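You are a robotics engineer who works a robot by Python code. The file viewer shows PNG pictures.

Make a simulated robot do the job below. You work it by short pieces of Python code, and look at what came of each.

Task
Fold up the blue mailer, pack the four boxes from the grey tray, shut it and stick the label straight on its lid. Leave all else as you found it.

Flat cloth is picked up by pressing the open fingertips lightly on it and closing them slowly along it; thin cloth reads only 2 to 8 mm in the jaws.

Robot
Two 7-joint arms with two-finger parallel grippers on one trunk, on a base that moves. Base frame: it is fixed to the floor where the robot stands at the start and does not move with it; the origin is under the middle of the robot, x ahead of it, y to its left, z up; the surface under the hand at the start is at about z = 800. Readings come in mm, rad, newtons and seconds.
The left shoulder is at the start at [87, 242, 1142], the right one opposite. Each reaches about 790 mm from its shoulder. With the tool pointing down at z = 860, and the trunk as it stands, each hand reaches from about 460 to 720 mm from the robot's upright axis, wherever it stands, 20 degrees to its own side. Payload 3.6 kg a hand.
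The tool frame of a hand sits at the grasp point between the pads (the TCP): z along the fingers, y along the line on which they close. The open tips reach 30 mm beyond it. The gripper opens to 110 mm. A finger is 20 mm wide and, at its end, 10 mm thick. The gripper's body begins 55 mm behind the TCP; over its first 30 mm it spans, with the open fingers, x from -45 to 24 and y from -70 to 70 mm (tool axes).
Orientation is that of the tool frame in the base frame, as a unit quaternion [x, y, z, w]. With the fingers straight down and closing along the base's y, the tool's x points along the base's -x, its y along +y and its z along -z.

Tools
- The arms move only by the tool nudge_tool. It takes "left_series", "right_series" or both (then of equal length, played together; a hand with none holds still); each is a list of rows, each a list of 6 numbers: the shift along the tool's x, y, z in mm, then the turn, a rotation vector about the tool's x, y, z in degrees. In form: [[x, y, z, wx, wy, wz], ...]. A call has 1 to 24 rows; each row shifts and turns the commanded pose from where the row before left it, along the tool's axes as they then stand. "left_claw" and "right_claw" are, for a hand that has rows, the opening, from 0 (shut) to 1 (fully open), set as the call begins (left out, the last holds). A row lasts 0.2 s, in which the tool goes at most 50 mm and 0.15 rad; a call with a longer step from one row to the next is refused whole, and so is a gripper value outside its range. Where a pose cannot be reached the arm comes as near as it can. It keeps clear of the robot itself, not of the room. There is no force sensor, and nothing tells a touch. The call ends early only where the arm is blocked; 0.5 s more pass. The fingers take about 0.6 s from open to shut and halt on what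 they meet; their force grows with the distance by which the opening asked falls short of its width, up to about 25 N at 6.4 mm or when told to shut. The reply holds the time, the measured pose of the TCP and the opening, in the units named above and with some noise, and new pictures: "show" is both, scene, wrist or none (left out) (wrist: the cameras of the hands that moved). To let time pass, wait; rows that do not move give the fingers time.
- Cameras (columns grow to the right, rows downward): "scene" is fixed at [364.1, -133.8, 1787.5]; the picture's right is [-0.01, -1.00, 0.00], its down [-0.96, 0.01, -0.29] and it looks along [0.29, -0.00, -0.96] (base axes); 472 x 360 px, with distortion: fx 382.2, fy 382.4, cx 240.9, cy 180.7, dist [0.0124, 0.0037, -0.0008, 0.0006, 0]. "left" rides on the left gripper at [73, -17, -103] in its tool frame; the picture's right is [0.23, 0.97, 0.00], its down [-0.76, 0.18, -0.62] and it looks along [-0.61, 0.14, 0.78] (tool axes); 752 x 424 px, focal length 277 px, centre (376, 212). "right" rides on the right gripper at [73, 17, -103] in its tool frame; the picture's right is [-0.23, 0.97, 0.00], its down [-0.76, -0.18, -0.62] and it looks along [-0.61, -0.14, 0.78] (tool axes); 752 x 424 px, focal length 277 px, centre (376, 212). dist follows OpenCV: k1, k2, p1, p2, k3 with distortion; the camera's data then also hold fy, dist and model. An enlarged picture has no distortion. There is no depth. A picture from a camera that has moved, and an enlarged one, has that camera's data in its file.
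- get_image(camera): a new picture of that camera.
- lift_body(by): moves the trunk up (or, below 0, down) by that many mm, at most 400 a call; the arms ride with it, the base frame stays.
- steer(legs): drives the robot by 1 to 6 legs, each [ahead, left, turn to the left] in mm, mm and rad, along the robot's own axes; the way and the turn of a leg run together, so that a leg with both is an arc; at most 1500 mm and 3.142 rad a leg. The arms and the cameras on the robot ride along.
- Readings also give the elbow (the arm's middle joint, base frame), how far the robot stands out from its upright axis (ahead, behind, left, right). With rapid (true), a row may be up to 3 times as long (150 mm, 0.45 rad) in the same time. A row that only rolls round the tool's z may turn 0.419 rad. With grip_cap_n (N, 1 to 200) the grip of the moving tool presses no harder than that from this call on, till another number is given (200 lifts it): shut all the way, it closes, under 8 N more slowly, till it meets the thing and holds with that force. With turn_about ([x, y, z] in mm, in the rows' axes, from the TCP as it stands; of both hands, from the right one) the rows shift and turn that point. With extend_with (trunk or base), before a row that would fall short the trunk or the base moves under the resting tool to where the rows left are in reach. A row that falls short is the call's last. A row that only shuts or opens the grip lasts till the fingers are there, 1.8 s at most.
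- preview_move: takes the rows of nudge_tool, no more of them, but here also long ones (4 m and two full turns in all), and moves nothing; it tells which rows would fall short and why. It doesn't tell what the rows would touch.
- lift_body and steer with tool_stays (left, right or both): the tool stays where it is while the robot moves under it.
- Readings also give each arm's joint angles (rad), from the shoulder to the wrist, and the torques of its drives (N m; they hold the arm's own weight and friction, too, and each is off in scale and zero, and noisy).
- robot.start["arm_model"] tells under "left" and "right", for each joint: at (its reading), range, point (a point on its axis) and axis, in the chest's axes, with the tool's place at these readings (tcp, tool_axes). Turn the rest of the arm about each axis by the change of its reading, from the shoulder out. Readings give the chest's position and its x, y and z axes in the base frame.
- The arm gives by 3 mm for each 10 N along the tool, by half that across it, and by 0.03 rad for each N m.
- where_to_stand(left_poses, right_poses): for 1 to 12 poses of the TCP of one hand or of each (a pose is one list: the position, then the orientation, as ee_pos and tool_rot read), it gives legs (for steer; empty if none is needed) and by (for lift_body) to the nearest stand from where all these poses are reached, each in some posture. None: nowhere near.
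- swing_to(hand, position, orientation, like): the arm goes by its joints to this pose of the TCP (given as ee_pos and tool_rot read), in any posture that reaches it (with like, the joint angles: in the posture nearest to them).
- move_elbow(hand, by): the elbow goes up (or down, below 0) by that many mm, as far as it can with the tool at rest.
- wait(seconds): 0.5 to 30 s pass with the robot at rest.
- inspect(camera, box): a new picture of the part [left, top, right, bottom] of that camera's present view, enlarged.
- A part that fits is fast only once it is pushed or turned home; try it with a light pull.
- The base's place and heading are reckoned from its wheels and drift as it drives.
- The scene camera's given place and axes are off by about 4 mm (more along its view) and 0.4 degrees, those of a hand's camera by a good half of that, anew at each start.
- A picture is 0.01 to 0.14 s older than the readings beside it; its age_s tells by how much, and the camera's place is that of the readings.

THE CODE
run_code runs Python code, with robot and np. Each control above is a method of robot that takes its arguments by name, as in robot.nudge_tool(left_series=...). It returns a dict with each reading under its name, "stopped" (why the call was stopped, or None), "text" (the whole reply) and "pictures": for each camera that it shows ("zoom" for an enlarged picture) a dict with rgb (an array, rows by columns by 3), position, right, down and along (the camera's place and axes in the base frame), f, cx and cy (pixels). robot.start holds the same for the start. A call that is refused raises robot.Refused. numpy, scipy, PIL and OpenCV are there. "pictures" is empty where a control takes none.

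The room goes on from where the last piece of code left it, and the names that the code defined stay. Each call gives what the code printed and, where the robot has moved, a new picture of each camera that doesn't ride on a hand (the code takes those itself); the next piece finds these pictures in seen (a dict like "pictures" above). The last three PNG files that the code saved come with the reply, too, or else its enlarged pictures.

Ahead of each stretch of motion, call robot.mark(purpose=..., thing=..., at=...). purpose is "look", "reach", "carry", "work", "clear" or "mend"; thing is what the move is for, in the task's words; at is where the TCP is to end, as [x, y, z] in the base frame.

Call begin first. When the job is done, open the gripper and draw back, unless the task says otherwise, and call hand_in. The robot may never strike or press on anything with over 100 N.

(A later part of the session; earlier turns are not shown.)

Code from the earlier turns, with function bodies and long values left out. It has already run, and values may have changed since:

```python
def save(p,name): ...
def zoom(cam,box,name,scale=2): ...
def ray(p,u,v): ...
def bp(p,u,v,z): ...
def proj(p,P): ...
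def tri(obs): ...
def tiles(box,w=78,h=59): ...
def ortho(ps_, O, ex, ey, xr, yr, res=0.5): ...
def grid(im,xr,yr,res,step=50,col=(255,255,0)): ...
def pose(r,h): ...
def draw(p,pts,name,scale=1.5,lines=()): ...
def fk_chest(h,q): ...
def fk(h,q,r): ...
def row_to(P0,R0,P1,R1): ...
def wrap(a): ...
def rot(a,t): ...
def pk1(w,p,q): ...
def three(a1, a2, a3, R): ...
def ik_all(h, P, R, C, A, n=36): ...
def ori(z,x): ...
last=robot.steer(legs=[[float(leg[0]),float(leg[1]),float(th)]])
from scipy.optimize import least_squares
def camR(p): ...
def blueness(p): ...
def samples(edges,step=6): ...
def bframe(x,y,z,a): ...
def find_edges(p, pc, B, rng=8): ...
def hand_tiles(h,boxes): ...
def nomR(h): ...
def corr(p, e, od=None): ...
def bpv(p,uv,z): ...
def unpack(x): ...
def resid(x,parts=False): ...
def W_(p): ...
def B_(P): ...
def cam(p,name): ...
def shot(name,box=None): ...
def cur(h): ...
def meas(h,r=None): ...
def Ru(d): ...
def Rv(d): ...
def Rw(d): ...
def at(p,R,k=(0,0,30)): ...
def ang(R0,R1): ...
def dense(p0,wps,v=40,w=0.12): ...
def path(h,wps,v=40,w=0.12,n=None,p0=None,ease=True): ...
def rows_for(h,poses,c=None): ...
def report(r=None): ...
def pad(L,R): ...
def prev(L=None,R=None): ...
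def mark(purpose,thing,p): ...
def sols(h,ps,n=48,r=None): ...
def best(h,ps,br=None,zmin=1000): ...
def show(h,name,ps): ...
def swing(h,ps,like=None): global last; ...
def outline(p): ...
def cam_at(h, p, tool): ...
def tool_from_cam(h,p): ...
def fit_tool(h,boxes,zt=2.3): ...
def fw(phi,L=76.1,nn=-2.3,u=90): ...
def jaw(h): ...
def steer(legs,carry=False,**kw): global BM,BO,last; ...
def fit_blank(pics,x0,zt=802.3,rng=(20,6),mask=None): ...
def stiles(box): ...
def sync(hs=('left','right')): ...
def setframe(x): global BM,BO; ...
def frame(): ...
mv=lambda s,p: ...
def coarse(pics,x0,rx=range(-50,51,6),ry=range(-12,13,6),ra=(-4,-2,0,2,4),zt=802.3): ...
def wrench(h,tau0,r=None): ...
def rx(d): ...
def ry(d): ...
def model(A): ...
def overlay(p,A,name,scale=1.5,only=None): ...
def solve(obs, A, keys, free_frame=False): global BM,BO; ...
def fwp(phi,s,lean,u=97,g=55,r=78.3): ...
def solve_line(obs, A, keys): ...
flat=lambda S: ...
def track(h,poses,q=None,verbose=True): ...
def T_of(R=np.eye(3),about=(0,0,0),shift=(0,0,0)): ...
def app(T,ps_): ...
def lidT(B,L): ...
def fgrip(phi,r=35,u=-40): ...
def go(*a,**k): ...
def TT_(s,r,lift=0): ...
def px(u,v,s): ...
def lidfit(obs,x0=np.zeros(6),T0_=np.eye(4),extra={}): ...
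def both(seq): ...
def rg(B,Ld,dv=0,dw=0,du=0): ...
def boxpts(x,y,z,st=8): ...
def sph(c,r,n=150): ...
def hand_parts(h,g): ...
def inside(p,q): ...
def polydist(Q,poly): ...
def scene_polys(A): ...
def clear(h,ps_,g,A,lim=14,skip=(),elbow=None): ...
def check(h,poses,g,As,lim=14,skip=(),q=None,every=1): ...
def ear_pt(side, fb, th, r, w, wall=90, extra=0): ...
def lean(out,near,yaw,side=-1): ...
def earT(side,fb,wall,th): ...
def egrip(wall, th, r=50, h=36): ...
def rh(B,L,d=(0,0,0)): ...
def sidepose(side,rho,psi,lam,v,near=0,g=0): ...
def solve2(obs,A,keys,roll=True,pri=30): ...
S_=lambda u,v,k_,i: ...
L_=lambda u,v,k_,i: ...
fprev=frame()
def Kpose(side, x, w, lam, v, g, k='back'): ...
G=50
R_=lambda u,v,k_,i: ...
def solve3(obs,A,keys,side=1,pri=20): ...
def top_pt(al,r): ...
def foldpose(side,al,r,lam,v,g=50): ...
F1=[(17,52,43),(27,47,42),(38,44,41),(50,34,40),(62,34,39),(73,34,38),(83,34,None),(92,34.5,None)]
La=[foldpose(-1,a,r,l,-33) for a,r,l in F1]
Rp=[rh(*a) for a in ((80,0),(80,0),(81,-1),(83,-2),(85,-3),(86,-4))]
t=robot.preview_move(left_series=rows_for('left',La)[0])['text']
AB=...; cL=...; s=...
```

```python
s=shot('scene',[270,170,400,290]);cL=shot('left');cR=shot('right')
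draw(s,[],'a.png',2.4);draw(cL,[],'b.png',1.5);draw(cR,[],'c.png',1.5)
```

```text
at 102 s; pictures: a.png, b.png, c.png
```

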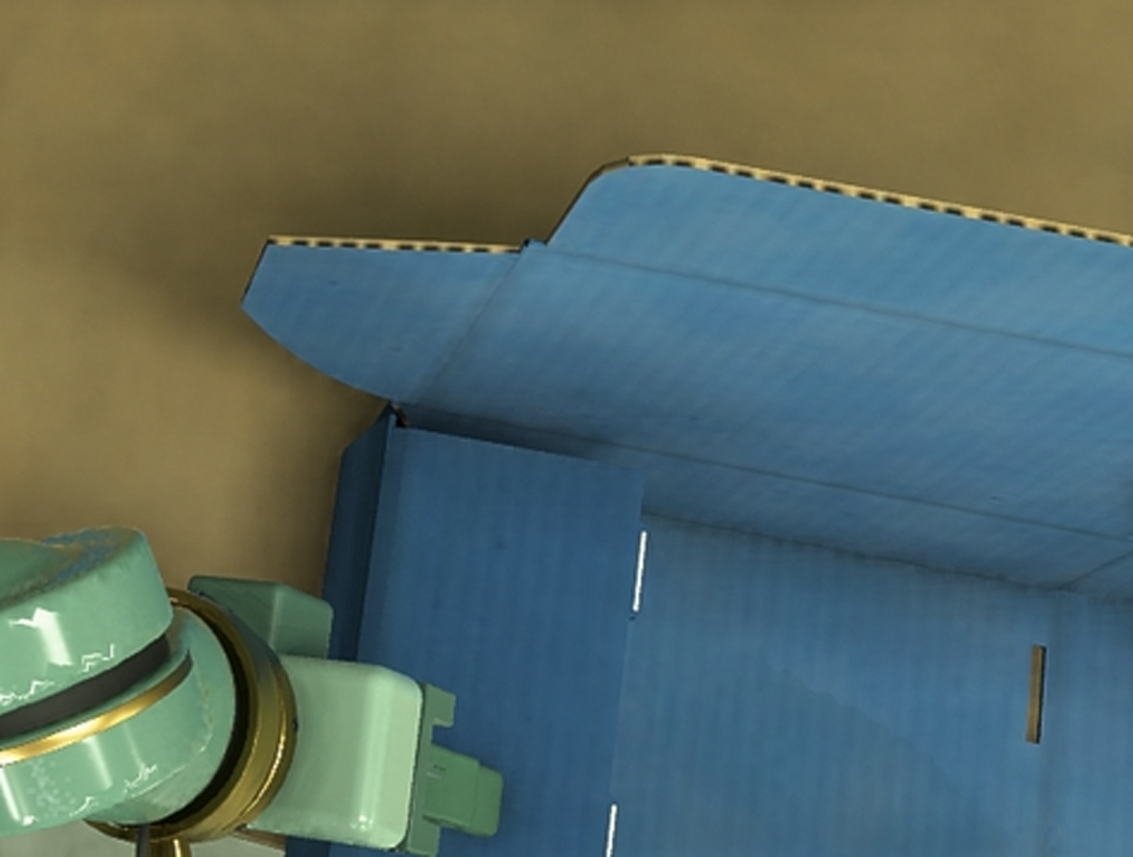

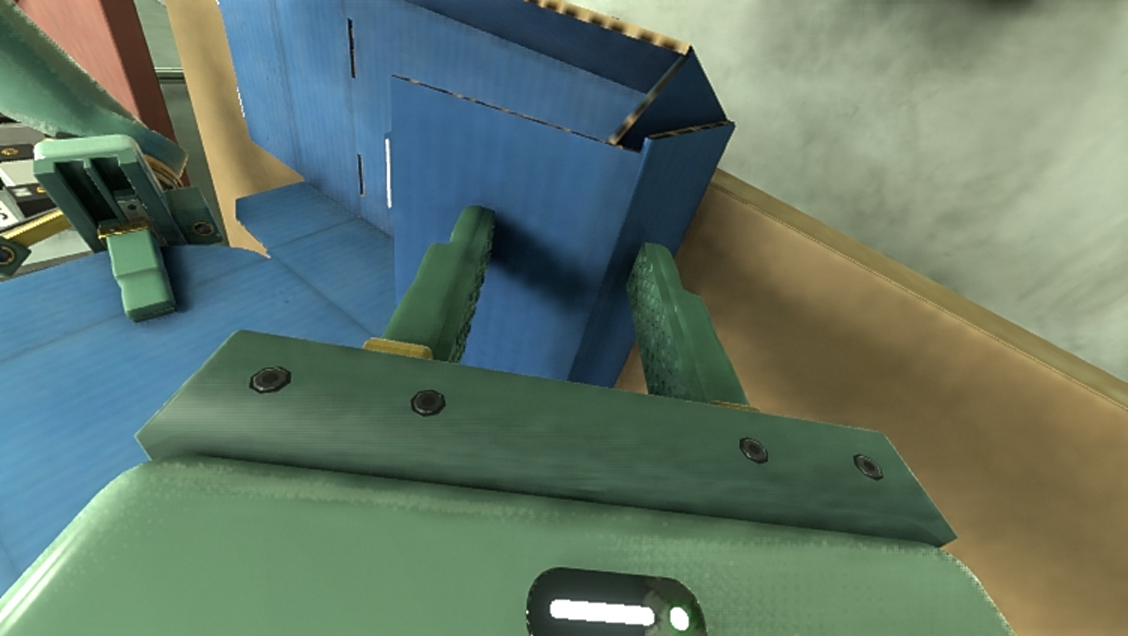

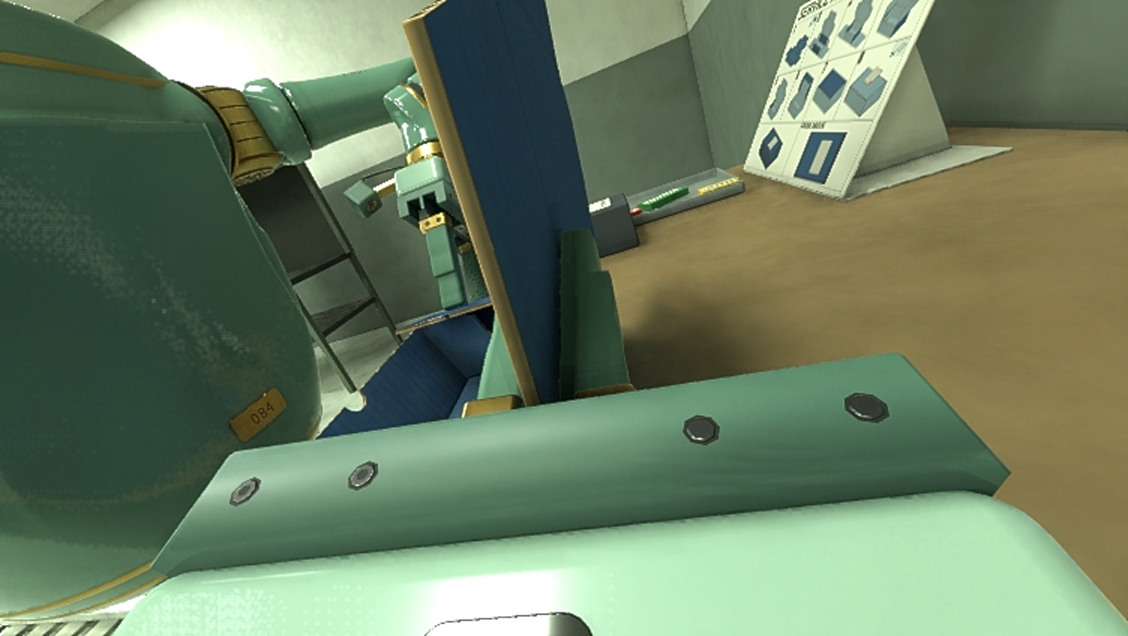

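```python
zL=shot('left',[240,0,520,158]);zR=shot('right',[230,170,370,300]);s=shot('scene',[255,190,425,320])
print(zL['rgb'].shape,zR['rgb'].shape,s['rgb'].shape)
draw(zL,[],'a.png',1.5);draw(zR,[],'b.png',2);draw(s,[],'c.png',2.4)
```

```text
(424, 752, 3) (424, 752, 3) (357, 472, 3)
at 102 s; pictures: a.png, b.png, c.png
```

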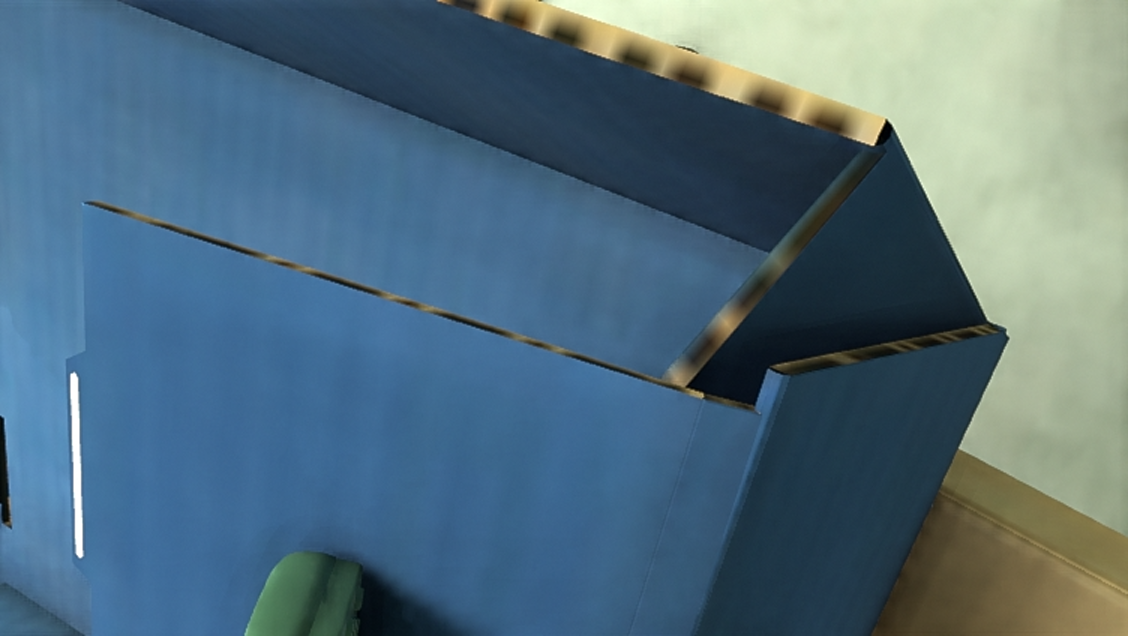

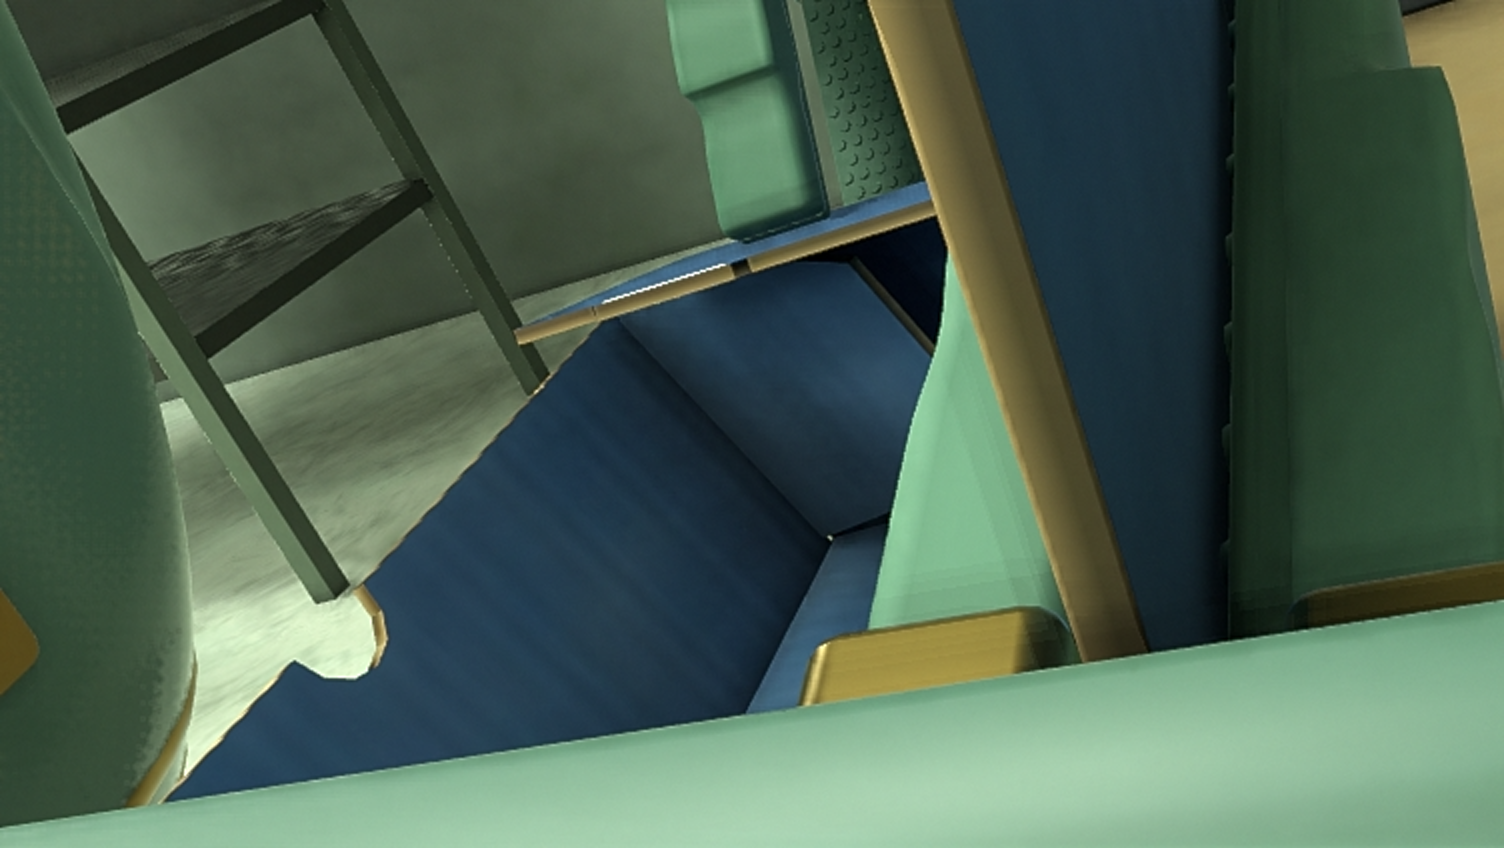

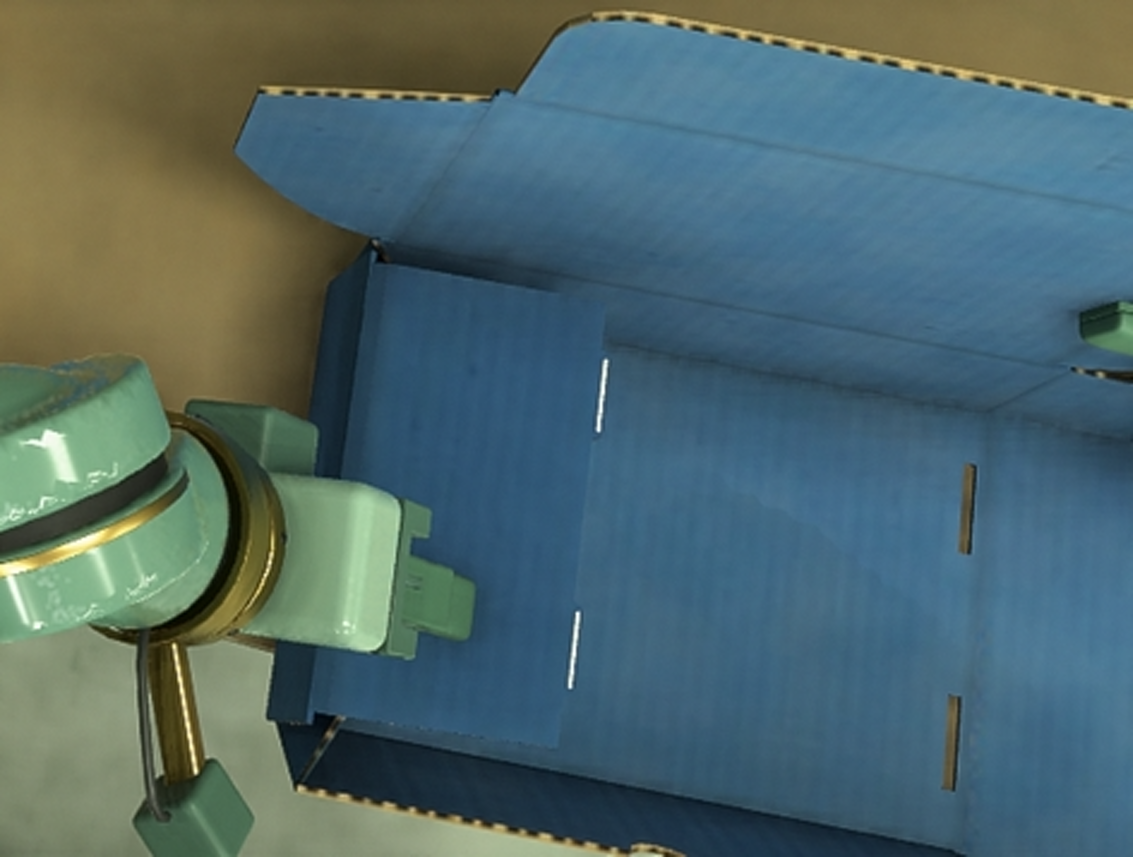

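```python
F0=frame().copy()
ZL=lambda u,v,k_,i:(zL,*px(u,v,1.5),k_,i);ZR=lambda u,v,k_,i:(zR,*px(u,v,2),k_,i)
obs=[S_(298,787,'F',4),S_(309,720,'Sl',1),S_(272,718,'Sl',0),S_(331,283,'Sl',3),S_(558,745,'Il',1),S_(605,310,'Il',10),
 S_(965,463,'slotr1',3),S_(942,788,'slotr-1',3),
 ZL(876,144,'F',4),ZL(768,370,'Sl',1),ZL(88,205,'Il',1),ZL(756,410,'Il',0),ZL(992,327,'Sl',0),
 ZR(850,262,'fel',4),ZR(830,540,'F',3),ZR(519,343,'Il',1)]
A1=solve3(obs,{**AB,'al':80,'fel':105,'F':72},['F','fel','Sl','tl','Il'],side=-1)
overlay(zL,A1,'a.png',1.5);overlay(zR,A1,'b.png',2);overlay(s,A1,'c.png',2.4)
for k in ('fel','bel','Sl','tl','Il'): print(k,model(A1)[k].round(1).tolist())
```

```text
{'F': 77.8, 'fel': 96.5, 'Sl': 90.4, 'tl': 40.0, 'Il': 40.0} frame [ 418.7 -404.4] -10.89 roll 0.51 front up -0.41 res [ 7.3  1.   0.3  1.8  2.4  3.1  0.6  0.8  4.4  3.1  5.2  3.   2.2 11.9  3.5  2.4]
fel [[-125.5, -82.4, 3.7], [-117.0, -11.1, 19.6], [-116.5, -8.1, 24.2], [-116.0, -19.7, 76.2], [-118.8, -46.1, 83.0], [-124.8, -98.4, 75.3]]
bel [[-125.5, 81.9, 5.0], [-125.4, 8.5, 9.6], [-125.4, 4.8, 13.6], [-124.9, 8.1, 66.8], [-124.8, 33.3, 77.6], [-124.8, 86.5, 78.1]]
Sl [[-128.5, -83.0, 0.8], [-127.3, -83.9, 79.8], [-127.3, 82.7, 81.0], [-128.5, 83.0, 2.0]]
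tl [[-127.3, -79.6, 79.8], [-123.2, -79.6, 84.5], [-123.2, 78.4, 85.7], [-127.3, 78.4, 81.0]]
Il [[-123.2, -79.6, 84.5], [-47.9, -76.7, 96.6], [-47.9, -58.7, 96.8], [-44.9, -57.7, 97.3], [-44.9, -29.7, 97.5], [-47.9, -28.7, 97.0], [-47.9, 27.3, 97.4], [-44.9, 28.3, 97.9], [-44.9, 56.3, 98.1], [-47.9, 57.3, 97.6], [-47.9, 75.3, 97.7], [-123.2, 78.4, 85.7]]
at 102 s; pictures: a.png, b.png, c.png
```

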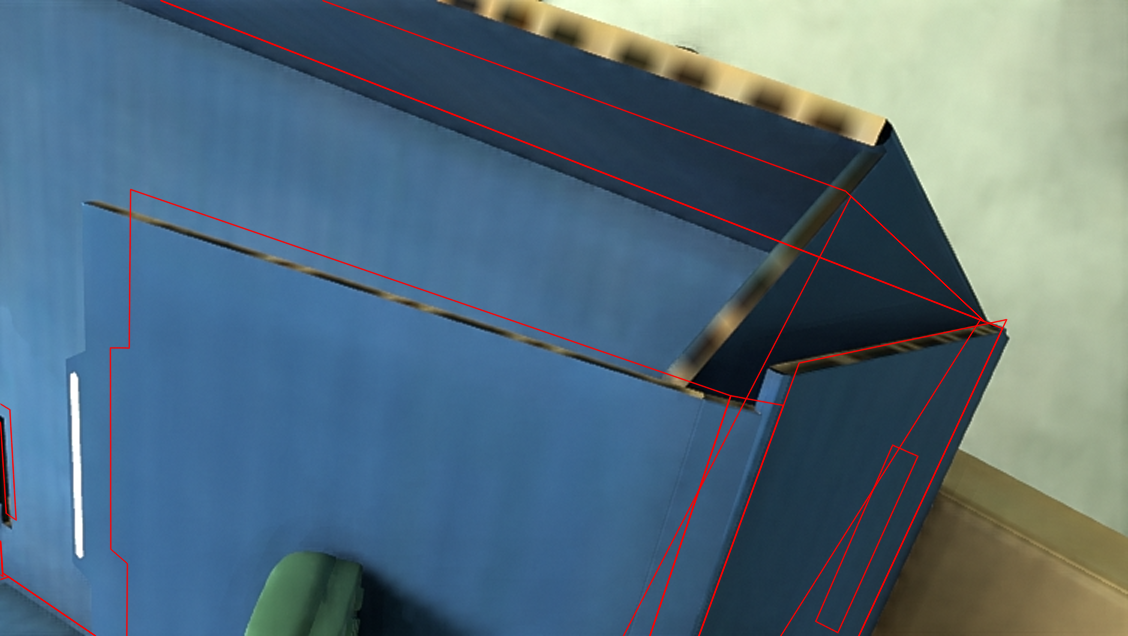

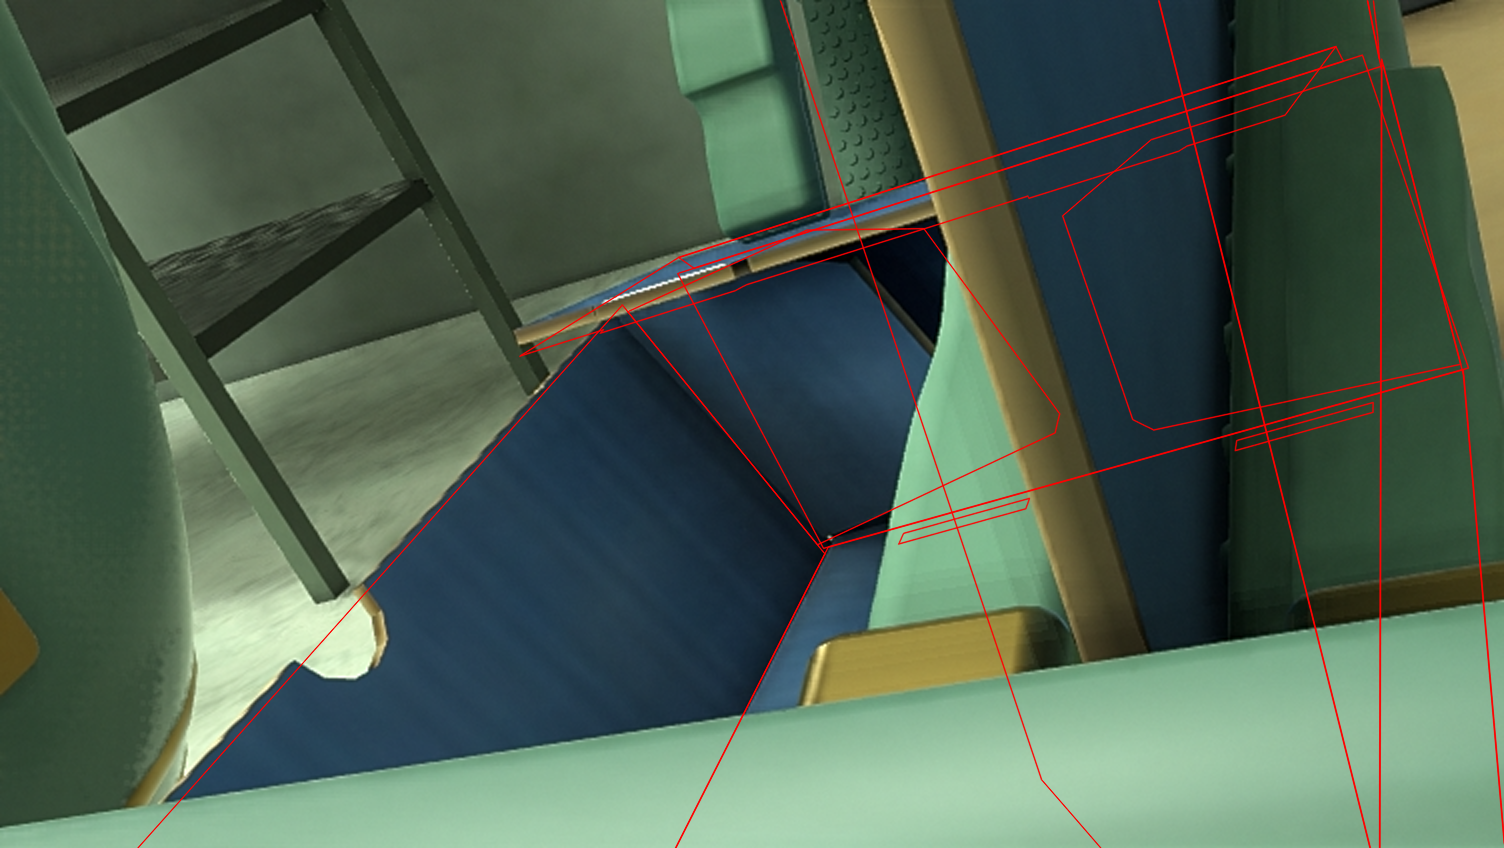

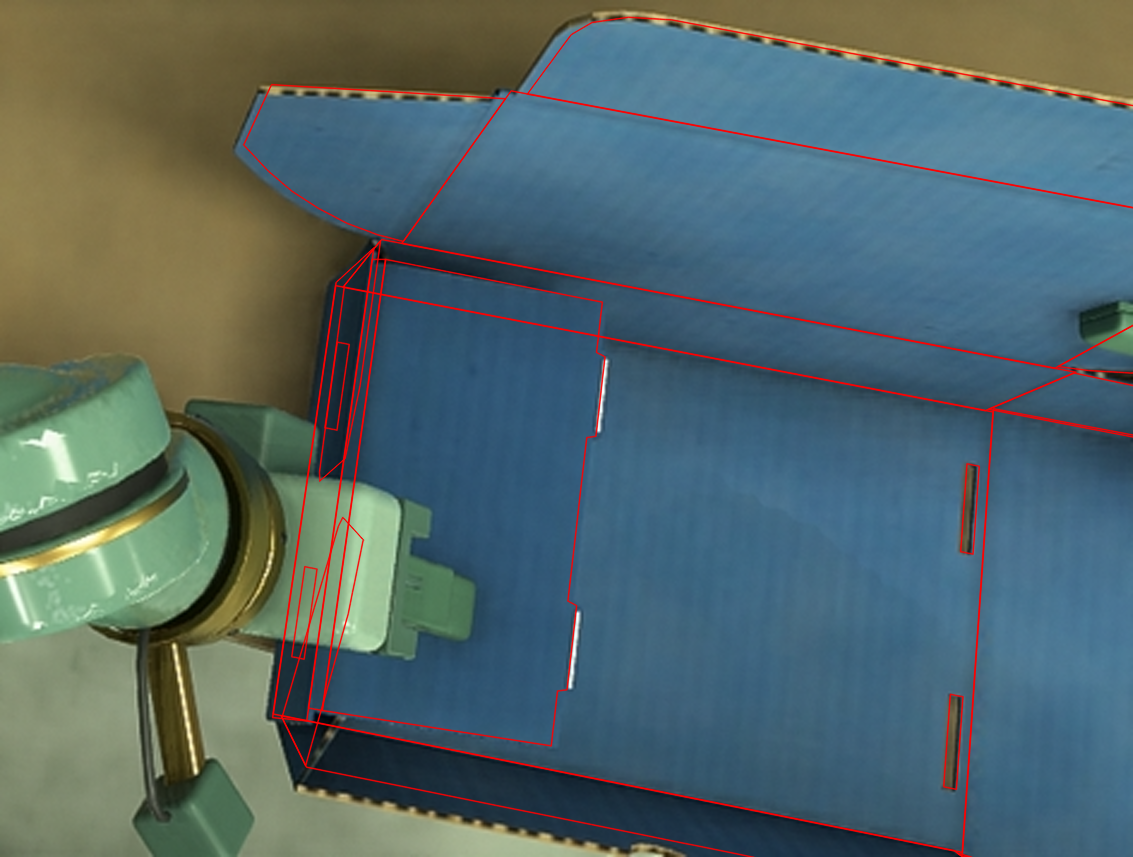

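```python
setframe(F0)
obs=[S_(298,787,'F',4),S_(309,720,'Sl',1),S_(272,718,'Sl',0),S_(331,283,'Sl',3),S_(558,745,'Il',1),S_(605,310,'Il',10),
 S_(965,463,'slotr1',3),S_(942,788,'slotr-1',3),
 ZL(876,144,'F',4),ZL(768,370,'Sl',1),ZL(88,205,'Il',1),ZL(702,395,'Il',0),ZL(756,408,'tl',0),ZL(992,327,'Sl',0),
 ZR(850,262,'fel',4),ZR(830,540,'F',3),ZR(519,343,'Il',1)]
A1=solve3(obs,{**AB,'fel':105,'F':72,'tl':70,'Il':10},['F','fel','Sl','tl','Il'],side=-1)
overlay(zL,A1,'a.png',1.5);overlay(zR,A1,'b.png',2);overlay(s,A1,'c.png',2.4)
for k in ('fel','bel','Sl','tl','Il'): print(k,model(A1)[k].round(1).tolist())
```

```text
{'F': 77.6, 'fel': 96.0, 'Sl': 92.7, 'tl': 30.3, 'Il': 44.2} frame [ 419.4 -403.9] -10.91 roll 0.5 front up -0.87 res [ 6.9  1.4  1.2  1.8  0.9  3.4  0.5  1.3  4.   2.2  2.8  1.8  1.8  2.6 11.3  3.8  2. ]
fel [[-125.5, -82.4, 2.4], [-117.7, -11.2, 19.1], [-117.2, -8.2, 23.7], [-116.7, -20.5, 75.6], [-119.2, -47.0, 82.1], [-124.9, -99.2, 73.8]]
bel [[-125.5, 81.8, 5.0], [-125.4, 8.4, 9.0], [-125.4, 4.7, 13.0], [-124.9, 7.6, 66.2], [-124.8, 32.7, 77.3], [-124.8, 85.8, 78.2]]
Sl [[-128.5, -83.0, -0.5], [-124.1, -84.5, 78.4], [-124.1, 82.1, 80.9], [-128.5, 83.0, 2.0]]
tl [[-124.1, -80.2, 78.4], [-120.7, -80.3, 83.6], [-120.7, 77.7, 86.0], [-124.1, 77.8, 80.8]]
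Il [[-120.7, -80.3, 83.6], [-46.2, -77.6, 99.9], [-46.2, -59.6, 100.2], [-43.2, -58.6, 100.9], [-43.2, -30.6, 101.3], [-46.2, -29.6, 100.7], [-46.1, 26.4, 101.5], [-43.2, 27.4, 102.2], [-43.2, 55.4, 102.6], [-46.1, 56.4, 102.0], [-46.1, 74.4, 102.2], [-120.7, 77.7, 86.0]]
at 102 s; pictures: a.png, b.png, c.png
```

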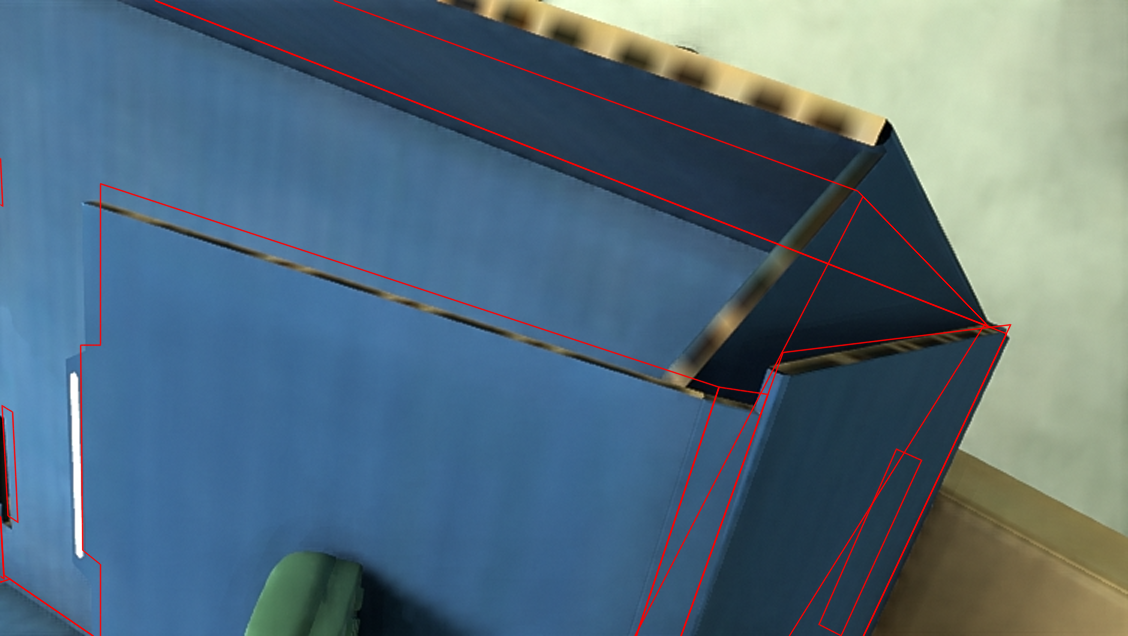

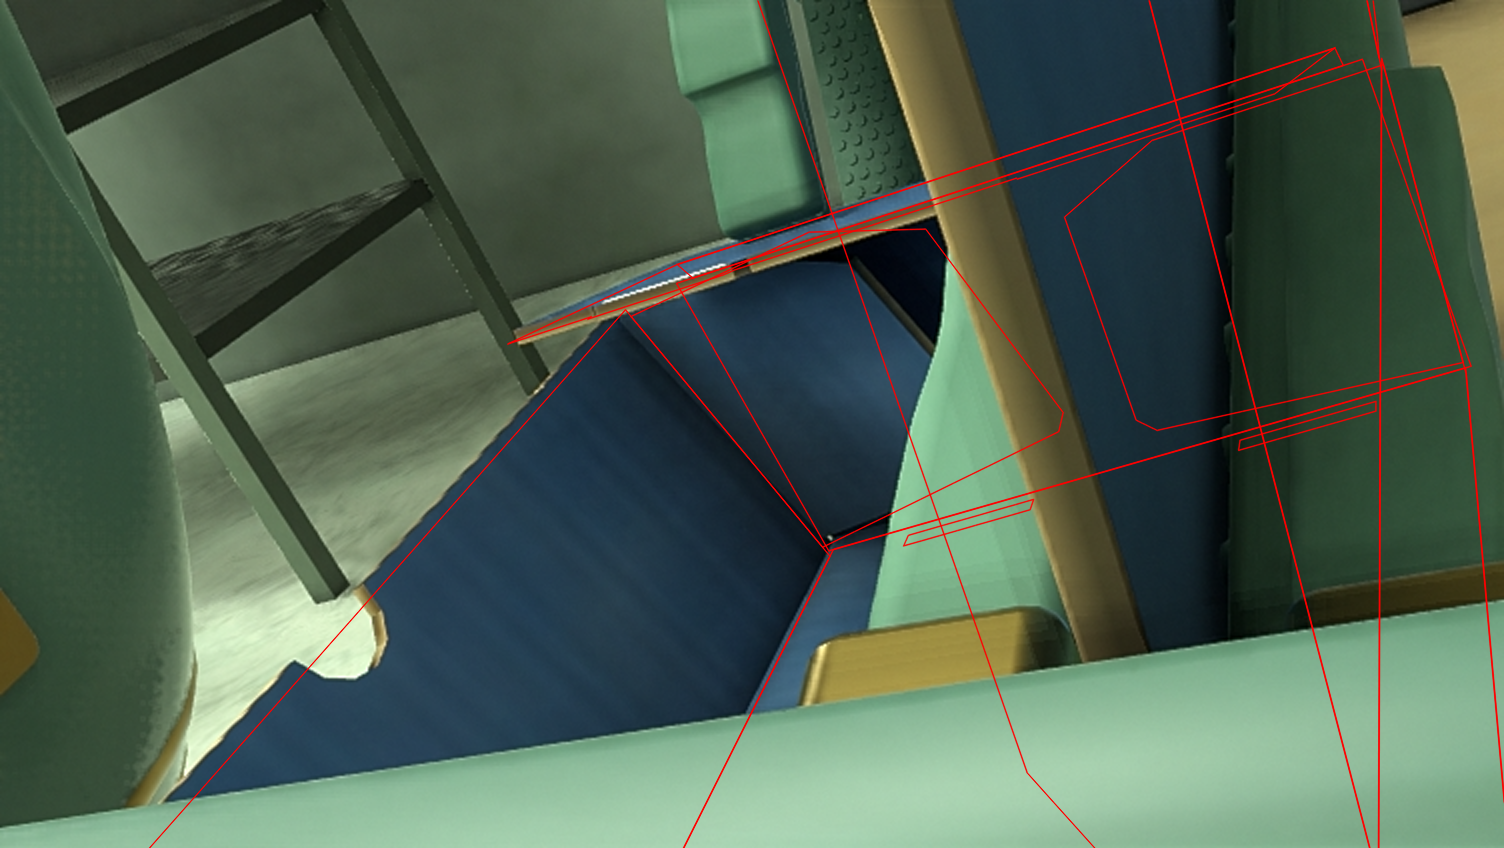

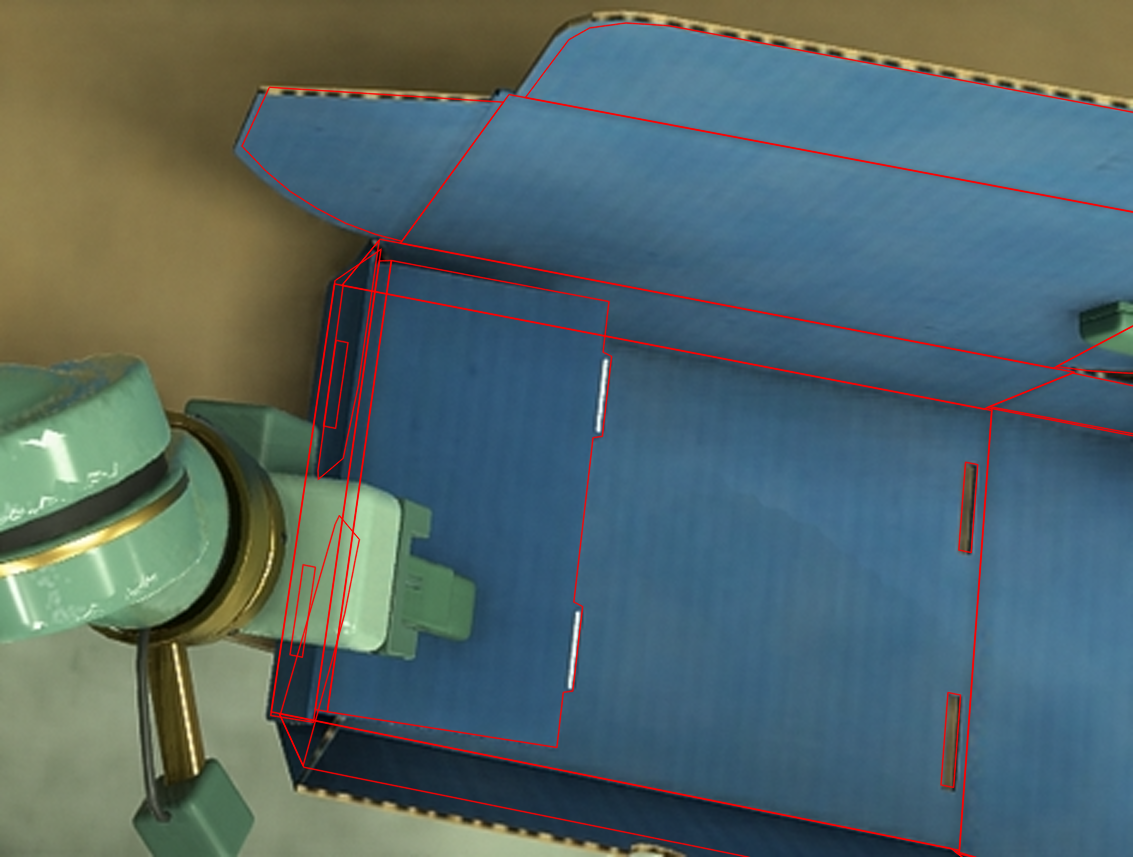

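```python
setframe(F0)
obs=[S_(298,787,'F',4),S_(309,720,'Sl',1),S_(272,718,'Sl',0),S_(331,283,'Sl',3),S_(558,745,'Il',1),S_(605,310,'Il',10),
 S_(965,463,'slotr1',3),S_(942,788,'slotr-1',3),
 ZL(876,144,'F',4),ZL(768,370,'Sl',1),ZL(88,205,'Il',1),ZL(702,395,'Il',0),ZL(756,408,'tl',0),ZL(992,327,'Sl',0),
 ZR(850,262,'fel',3),ZR(830,540,'F',3),ZR(519,343,'Il',1)]
A1=solve3(obs,{**AB,'fel':105,'F':72,'tl':70,'Il':10},['F','fel','Sl','tl','Il'],side=-1)
overlay(zL,A1,'a.png',1.5);overlay(zR,A1,'b.png',2);overlay(s,A1,'c.png',2.4)
for k in ('fel','bel','Sl','tl','Il'): print(k,model(A1)[k].round(1).tolist())
print(last['text'])
```

```text
{'F': 73.2, 'fel': 112.5, 'Sl': 92.5, 'tl': 41.4, 'Il': 35.6} frame [ 418.6 -403.3] -10.95 roll 0.33 front up 0.27 res [1.8 1.  0.8 1.  0.4 3.8 0.2 0.5 1.  0.7 1.9 0.5 0.4 2.5 0.7 2.3 1.2]
fel [[-125.5, -82.5, 5.6], [-97.2, -17.4, 24.8], [-95.7, -15.0, 29.4], [-95.4, -30.1, 80.5], [-104.7, -55.3, 86.1], [-125.1, -103.4, 75.9]]
bel [[-125.5, 81.9, 5.0], [-125.4, 8.6, 10.5], [-125.4, 4.9, 14.5], [-125.1, 8.9, 67.7], [-125.1, 34.3, 78.2], [-125.1, 87.4, 78.1]]
Sl [[-128.5, -83.0, 2.8], [-124.6, -82.9, 81.7], [-124.6, 83.7, 80.9], [-128.5, 83.0, 2.0]]
tl [[-124.6, -78.6, 81.7], [-120.3, -78.6, 86.1], [-120.3, 79.4, 85.4], [-124.6, 79.4, 80.9]]
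Il [[-120.3, -78.6, 86.1], [-45.2, -75.5, 99.7], [-45.2, -57.5, 99.6], [-42.3, -56.5, 100.1], [-42.3, -28.5, 100.0], [-45.2, -27.5, 99.5], [-45.2, 28.5, 99.2], [-42.3, 29.5, 99.7], [-42.3, 57.5, 99.6], [-45.3, 58.5, 99.1], [-45.3, 76.5, 99.0], [-120.3, 79.4, 85.4]]
clock: 102.1
left_ee_pos: [406.7, -274.0, 902.8]
left_tool_rot: [0.085, 0.951, -0.296, -0.021]
left_gripper_width: 51.0
left_joint angles: [1.801, 0.757, -1.922, 2.225, -1.922, 0.81, -1.861]
left_joint torques: [9.23, -1.18, 0.03, -1.27, -0.1, 1.13, -0.13]
left_elbow: [429.4, 108.4, 1140.5]
right_ee_pos: [489.9, -550.2, 945.9]
right_tool_rot: [0.497, 0.355, 0.583, -0.536]
right_gripper_width: 2.7
right_joint angles: [1.115, 0.859, -1.337, 1.253, -0.372, 1.55, -2.388]
right_joint torques: [5.98, 3.71, 0.18, 1.25, -1.18, -0.25, 0.26]
right_elbow: [189.9, -757.2, 1010.5]
left joints allow a turn about the tool's z of: [1.571, -5.76]
right joints allow a turn about the tool's z of: [5.934, -0.698]
trunk travel left (down, up): [-258.0, 505.0]
robot x, y, heading: [15.6, -249.6, -0.203]
stands out: [584.0, 301.0, 507.0, 527.0]
chest position: [80.3, -265.0, 1144.6]
chest axes: [[0.962, -0.1986, -0.1871], [0.2021, 0.9794, -0.0005], [0.1834, -0.0373, 0.9823]]
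at 102 s; pictures: a.png, b.png, c.png
```

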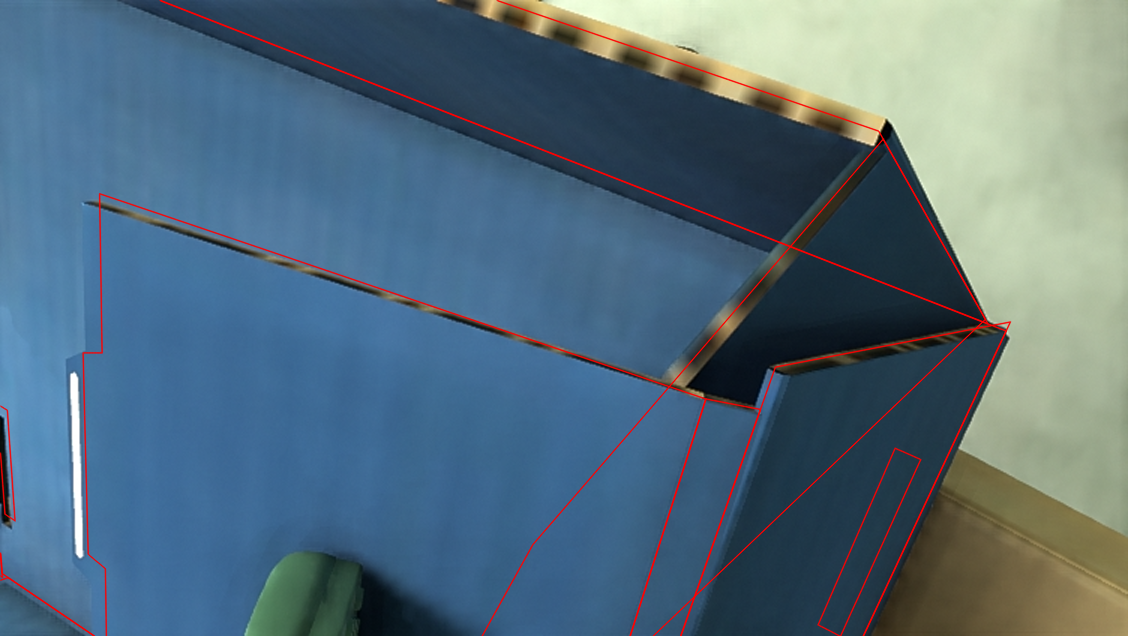

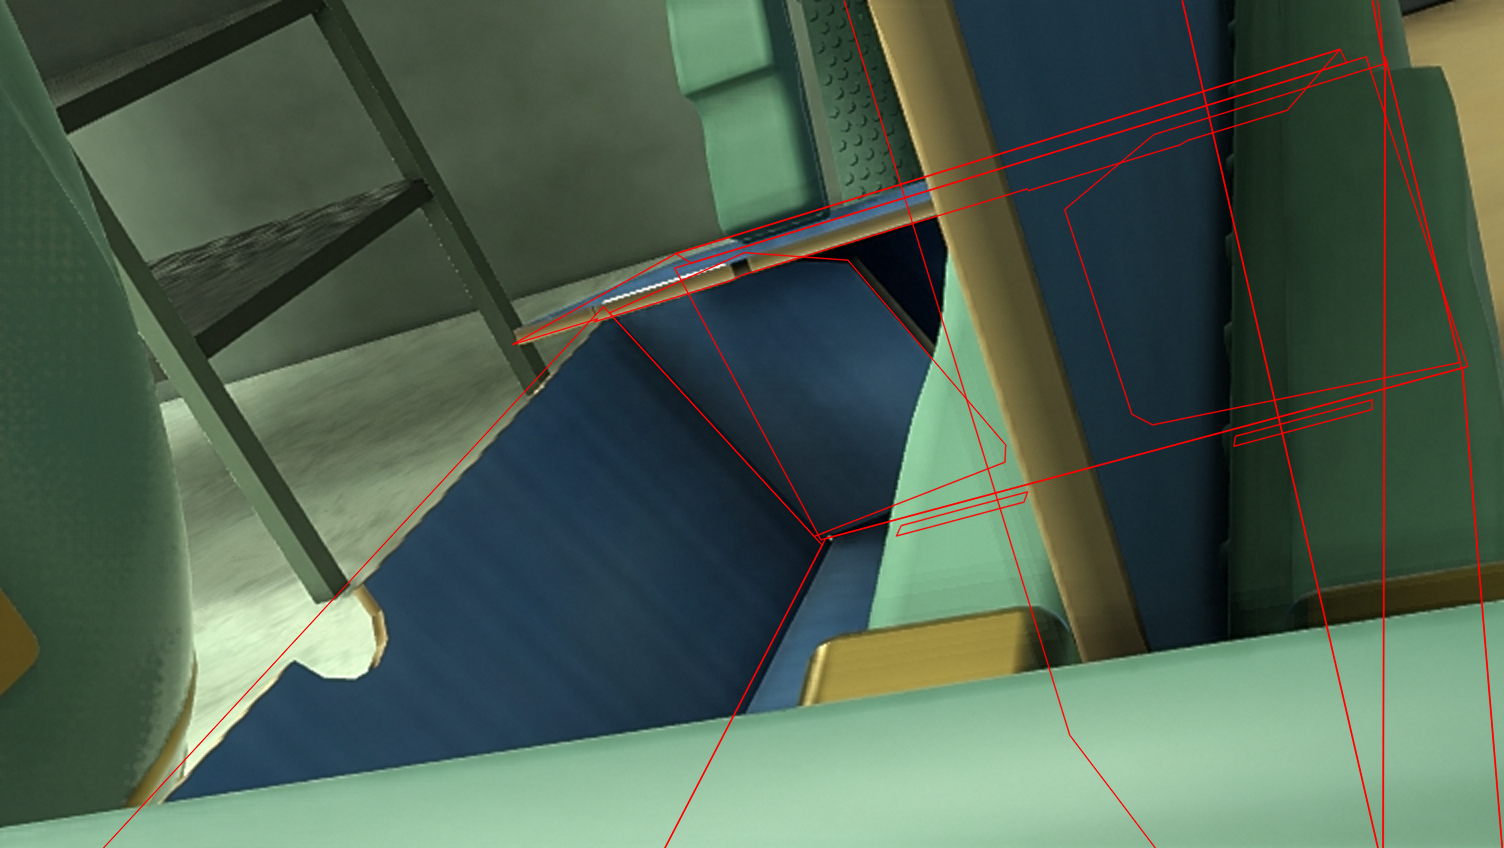

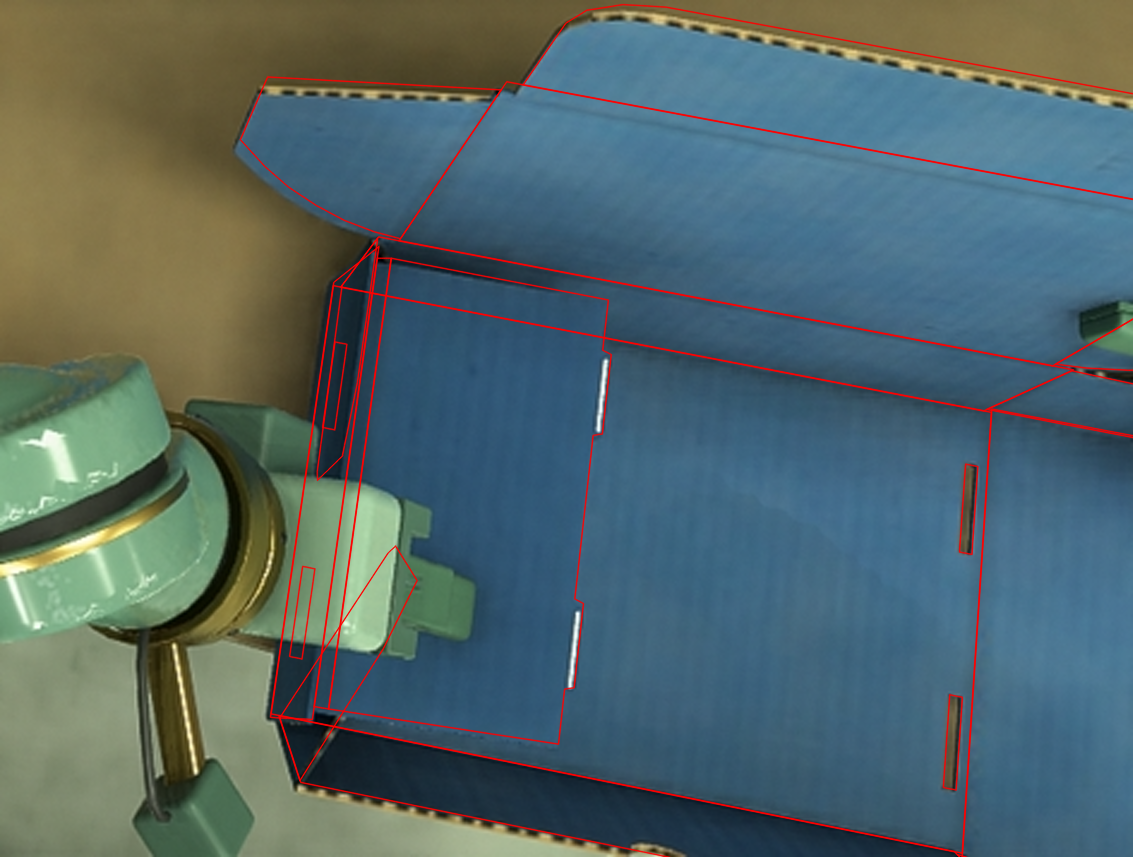

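```python
AB={k:v for k,v in A1.items() if k!='T'}
def cR_(psi,lam,side=-1): return Rw(-side*psi)@lean(lam,0,0,side)
def cpose(P,psi,lam,g,k='outer',side=-1):
    R=cR_(psi,lam,side);sy=np.sign(side*R[0,1]) if abs(R[0,1])>1e-3 else 1
    return at(P,R,(0,sy*g/2 if k=='outer' else -sy*g/2,30))
def tips(ps,g): return [(ps[0]+ps[1]@np.array([0,s_*g/2,30])).round(1).tolist() for s_ in (1,-1)]
G=80
print(tips(cur('left'),50),tips(cur('left'),G))
wps=[cpose([-78,-43,97],20,29,G,'inner'),cpose([-81,-55,96.5],40,26,G,'inner'),cpose([-81,-54,96.5],50,26,G,'inner'),cpose([-126.9,-84.5,60],45,27,G)]
for w_ in wps: print(tips(w_,G))
Lp=path('left',wps,v=10,w=0.11)
print(len(Lp));prev(Lp)
check('left',Lp,G,AB,lim=8)
```

```text
[[-129.5, -35.3, 57.7], [-87.7, -34.6, 85.1]] [[-142.0, -35.5, 49.4], [-75.2, -34.4, 93.3]]
[[-143.7, -66.9, 58.2], [-78.0, -43.0, 97.0]]
[[-136.1, -101.2, 61.4], [-81.0, -55.0, 96.5]]
[[-127.2, -109.1, 61.4], [-81.0, -54.0, 96.5]]
[[-126.9, -84.5, 60.0], [-76.5, -34.1, 96.3]]
12
preview: every row is in reach
0 [-109.  -38.   73.] q [ 1.8  0.7 -2.   2.2 -2.   0.8 -1.7] m 0.27 f-/Il:0
1 [-110.  -44.   75.] q [ 1.8  0.7 -1.9  2.3 -2.1  0.9 -1.5] m 0.21 f-/Il:2
2 [-110.  -50.   77.] q [ 1.8  0.7 -1.9  2.4 -2.3  1.  -1.4] m 0.16 f-/Il:3
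3 [-111.  -56.   78.] q [ 1.8  0.7 -1.9  2.4 -2.4  1.1 -1.2] m 0.11 f-/Il:3
4 [-111.  -63.   78.] q [ 1.8  0.7 -1.9  2.4 -2.5  1.2 -1. ] m 0.07 f-/Il:3
5 [-110.  -71.   79.] q [ 1.8  0.6 -1.9  2.5 -2.6  1.3 -0.9] m 0.03 f-/Il:3
6 [-109.  -77.   79.] q [ 1.7  0.6 -1.9  2.5 -2.6  1.4 -0.8] m 0.01 f-/Il:3
7 [-107.  -80.   79.] q [ 1.7  0.5 -1.8  2.5 -2.7  1.5 -0.7] m -0.0 f-/Il:2
8 [-104.  -82.   79.] q [ 1.7  0.5 -1.8  2.5 -2.8  1.6 -0.6] m -0.01 f-/Il:2
9 [-103.  -78.   79.] q [ 1.7  0.5 -1.8  2.5 -2.8  1.6 -0.7] m 0.0 f+/F:4 f+/fel:4 f-/Il:2
10 [-102.  -67.   78.] q [ 1.7  0.5 -1.8  2.5 -2.7  1.5 -0.7] m 0.03 f+/F:0 f+/fel:0 f+/Sl:7 f-/Il:2
11 [-102.  -59.   78.] q [ 1.7  0.5 -1.8  2.5 -2.7  1.5 -0.7] m 0.06 f+/F:1 f+/fel:0 f+/Sl:2 f-/Il:1
at 102 s; pictures: scene
```

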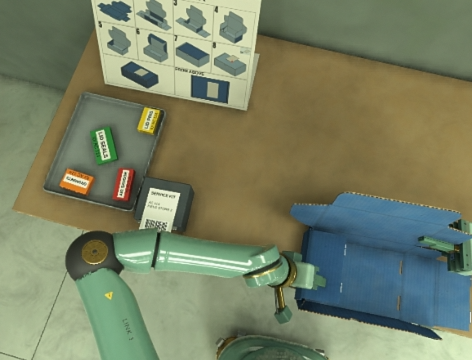

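```python
am=robot.start['arm_model']['left']
print(am.keys() if isinstance(am,dict) else am)
try: print([j['range'] for j in am['joints']])
except Exception as e: print(am)
wps=[cpose([-78,-43,97],20,26,G,'inner'),cpose([-80.5,-54,96.5],39,22,G,'inner'),cpose([-78.5,-54.5,96.5],48,21.5,G,'inner'),cpose([-126.9,-84.5,65],45,22.5,G)]
for w_ in wps: print(tips(w_,G))
Lp=path('left',wps,v=9,w=0.11)
print(len(Lp));prev(Lp)
check('left',Lp,G,AB,lim=8)
```

```text
dict_keys(['at', 'range', 'point', 'axis', 'slides', 'tcp', 'tool_axes'])
{'at': [1.93086, 0.12811, -1.64969, 1.76383, -1.971, 1.78949, -2.0745], 'range': [[-1.15192, 2.96706], [-0.40143, 2.56563], [-2.56563, 2.56563], [0.03491, 2.51327], [-2.86234, 2.86234], [-2.86234, 2.86234], [-3.00197, 3.00197]], 'point': [[19.4, 173.9, 0.1], [19.4, 241.9, 0.1], [106.3, 253.9, 32.9], [313.2, 253.0, 108.5], [337.5, 159.4, 109.6], [330.9, -35.4, 90.9], [341.2, -35.4, 36.9]], 'axis': [[0.0, -1.0, 0.0002], [-0.3528, 0.0002, 0.9357], [-0.928, -0.1279, -0.3499], [0.3423, 0.0779, -0.9363], [0.0337, 0.9949, 0.0951], [0.6502, 0.4202, 0.633], [-0.1872, 0.0003, 0.9823]], 'slides': [False, False, False, False, False, False, False], 'tcp': [366.5, -35.5, -95.7], 'tool_axes': [[-0.9823, -0.0027, -0.1872], [-0.0026, 1.0, -0.0008], [0.1872, -0.0003, -0.9823]]}
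[[-145.6, -67.6, 61.9], [-78.0, -43.0, 97.0]]
[[-138.1, -100.7, 66.5], [-80.5, -54.0, 96.5]]
[[-128.3, -109.8, 67.2], [-78.5, -54.5, 96.5]]
[[-126.9, -84.5, 65.0], [-74.6, -32.2, 95.6]]
12
preview: every row is in reach
0 [-109.  -38.   73.] q [ 1.8  0.7 -2.   2.2 -2.   0.8 -1.7] m 0.27 f-/Il:0
1 [-110.  -44.   76.] q [ 1.8  0.7 -1.9  2.3 -2.1  0.9 -1.6] m 0.21 f-/Il:2
2 [-111.  -50.   78.] q [ 1.8  0.7 -1.9  2.3 -2.2  1.  -1.4] m 0.17 f-/Il:3
3 [-112.  -56.   80.] q [ 1.8  0.7 -1.9  2.4 -2.3  1.1 -1.2] m 0.13 f-/Il:3
4 [-112.  -63.   80.] q [ 1.8  0.6 -1.9  2.4 -2.4  1.2 -1.1] m 0.09 f-/Il:3
5 [-111.  -70.   81.] q [ 1.8  0.6 -1.8  2.5 -2.5  1.3 -1. ] m 0.06 f-/Il:3
6 [-110.  -77.   81.] q [ 1.8  0.6 -1.8  2.5 -2.5  1.5 -0.9] m 0.05 f-/Il:2
7 [-106.  -81.   82.] q [ 1.7  0.5 -1.8  2.5 -2.6  1.6 -0.8] m 0.04 f-/Il:2
8 [-103.  -82.   82.] q [ 1.7  0.5 -1.8  2.5 -2.6  1.6 -0.7] m 0.04 f+/F:8 f+/fel:8 f-/Il:2
9 [-102.  -77.   82.] q [ 1.7  0.5 -1.8  2.5 -2.6  1.6 -0.7] m 0.06 f+/F:3 f+/fel:3 f-/Il:1
10 [-101.  -66.   81.] q [ 1.7  0.5 -1.8  2.4 -2.6  1.5 -0.8] m 0.09 f+/F:1 f+/fel:0 f+/Sl:7 f-/Il:1
11 [-101.  -58.   80.] q [ 1.7  0.5 -1.8  2.4 -2.6  1.5 -0.8] m 0.11 f+/F:2 f+/fel:0 f+/Sl:3 f-/Il:0
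at 102 s; pictures: scene
```

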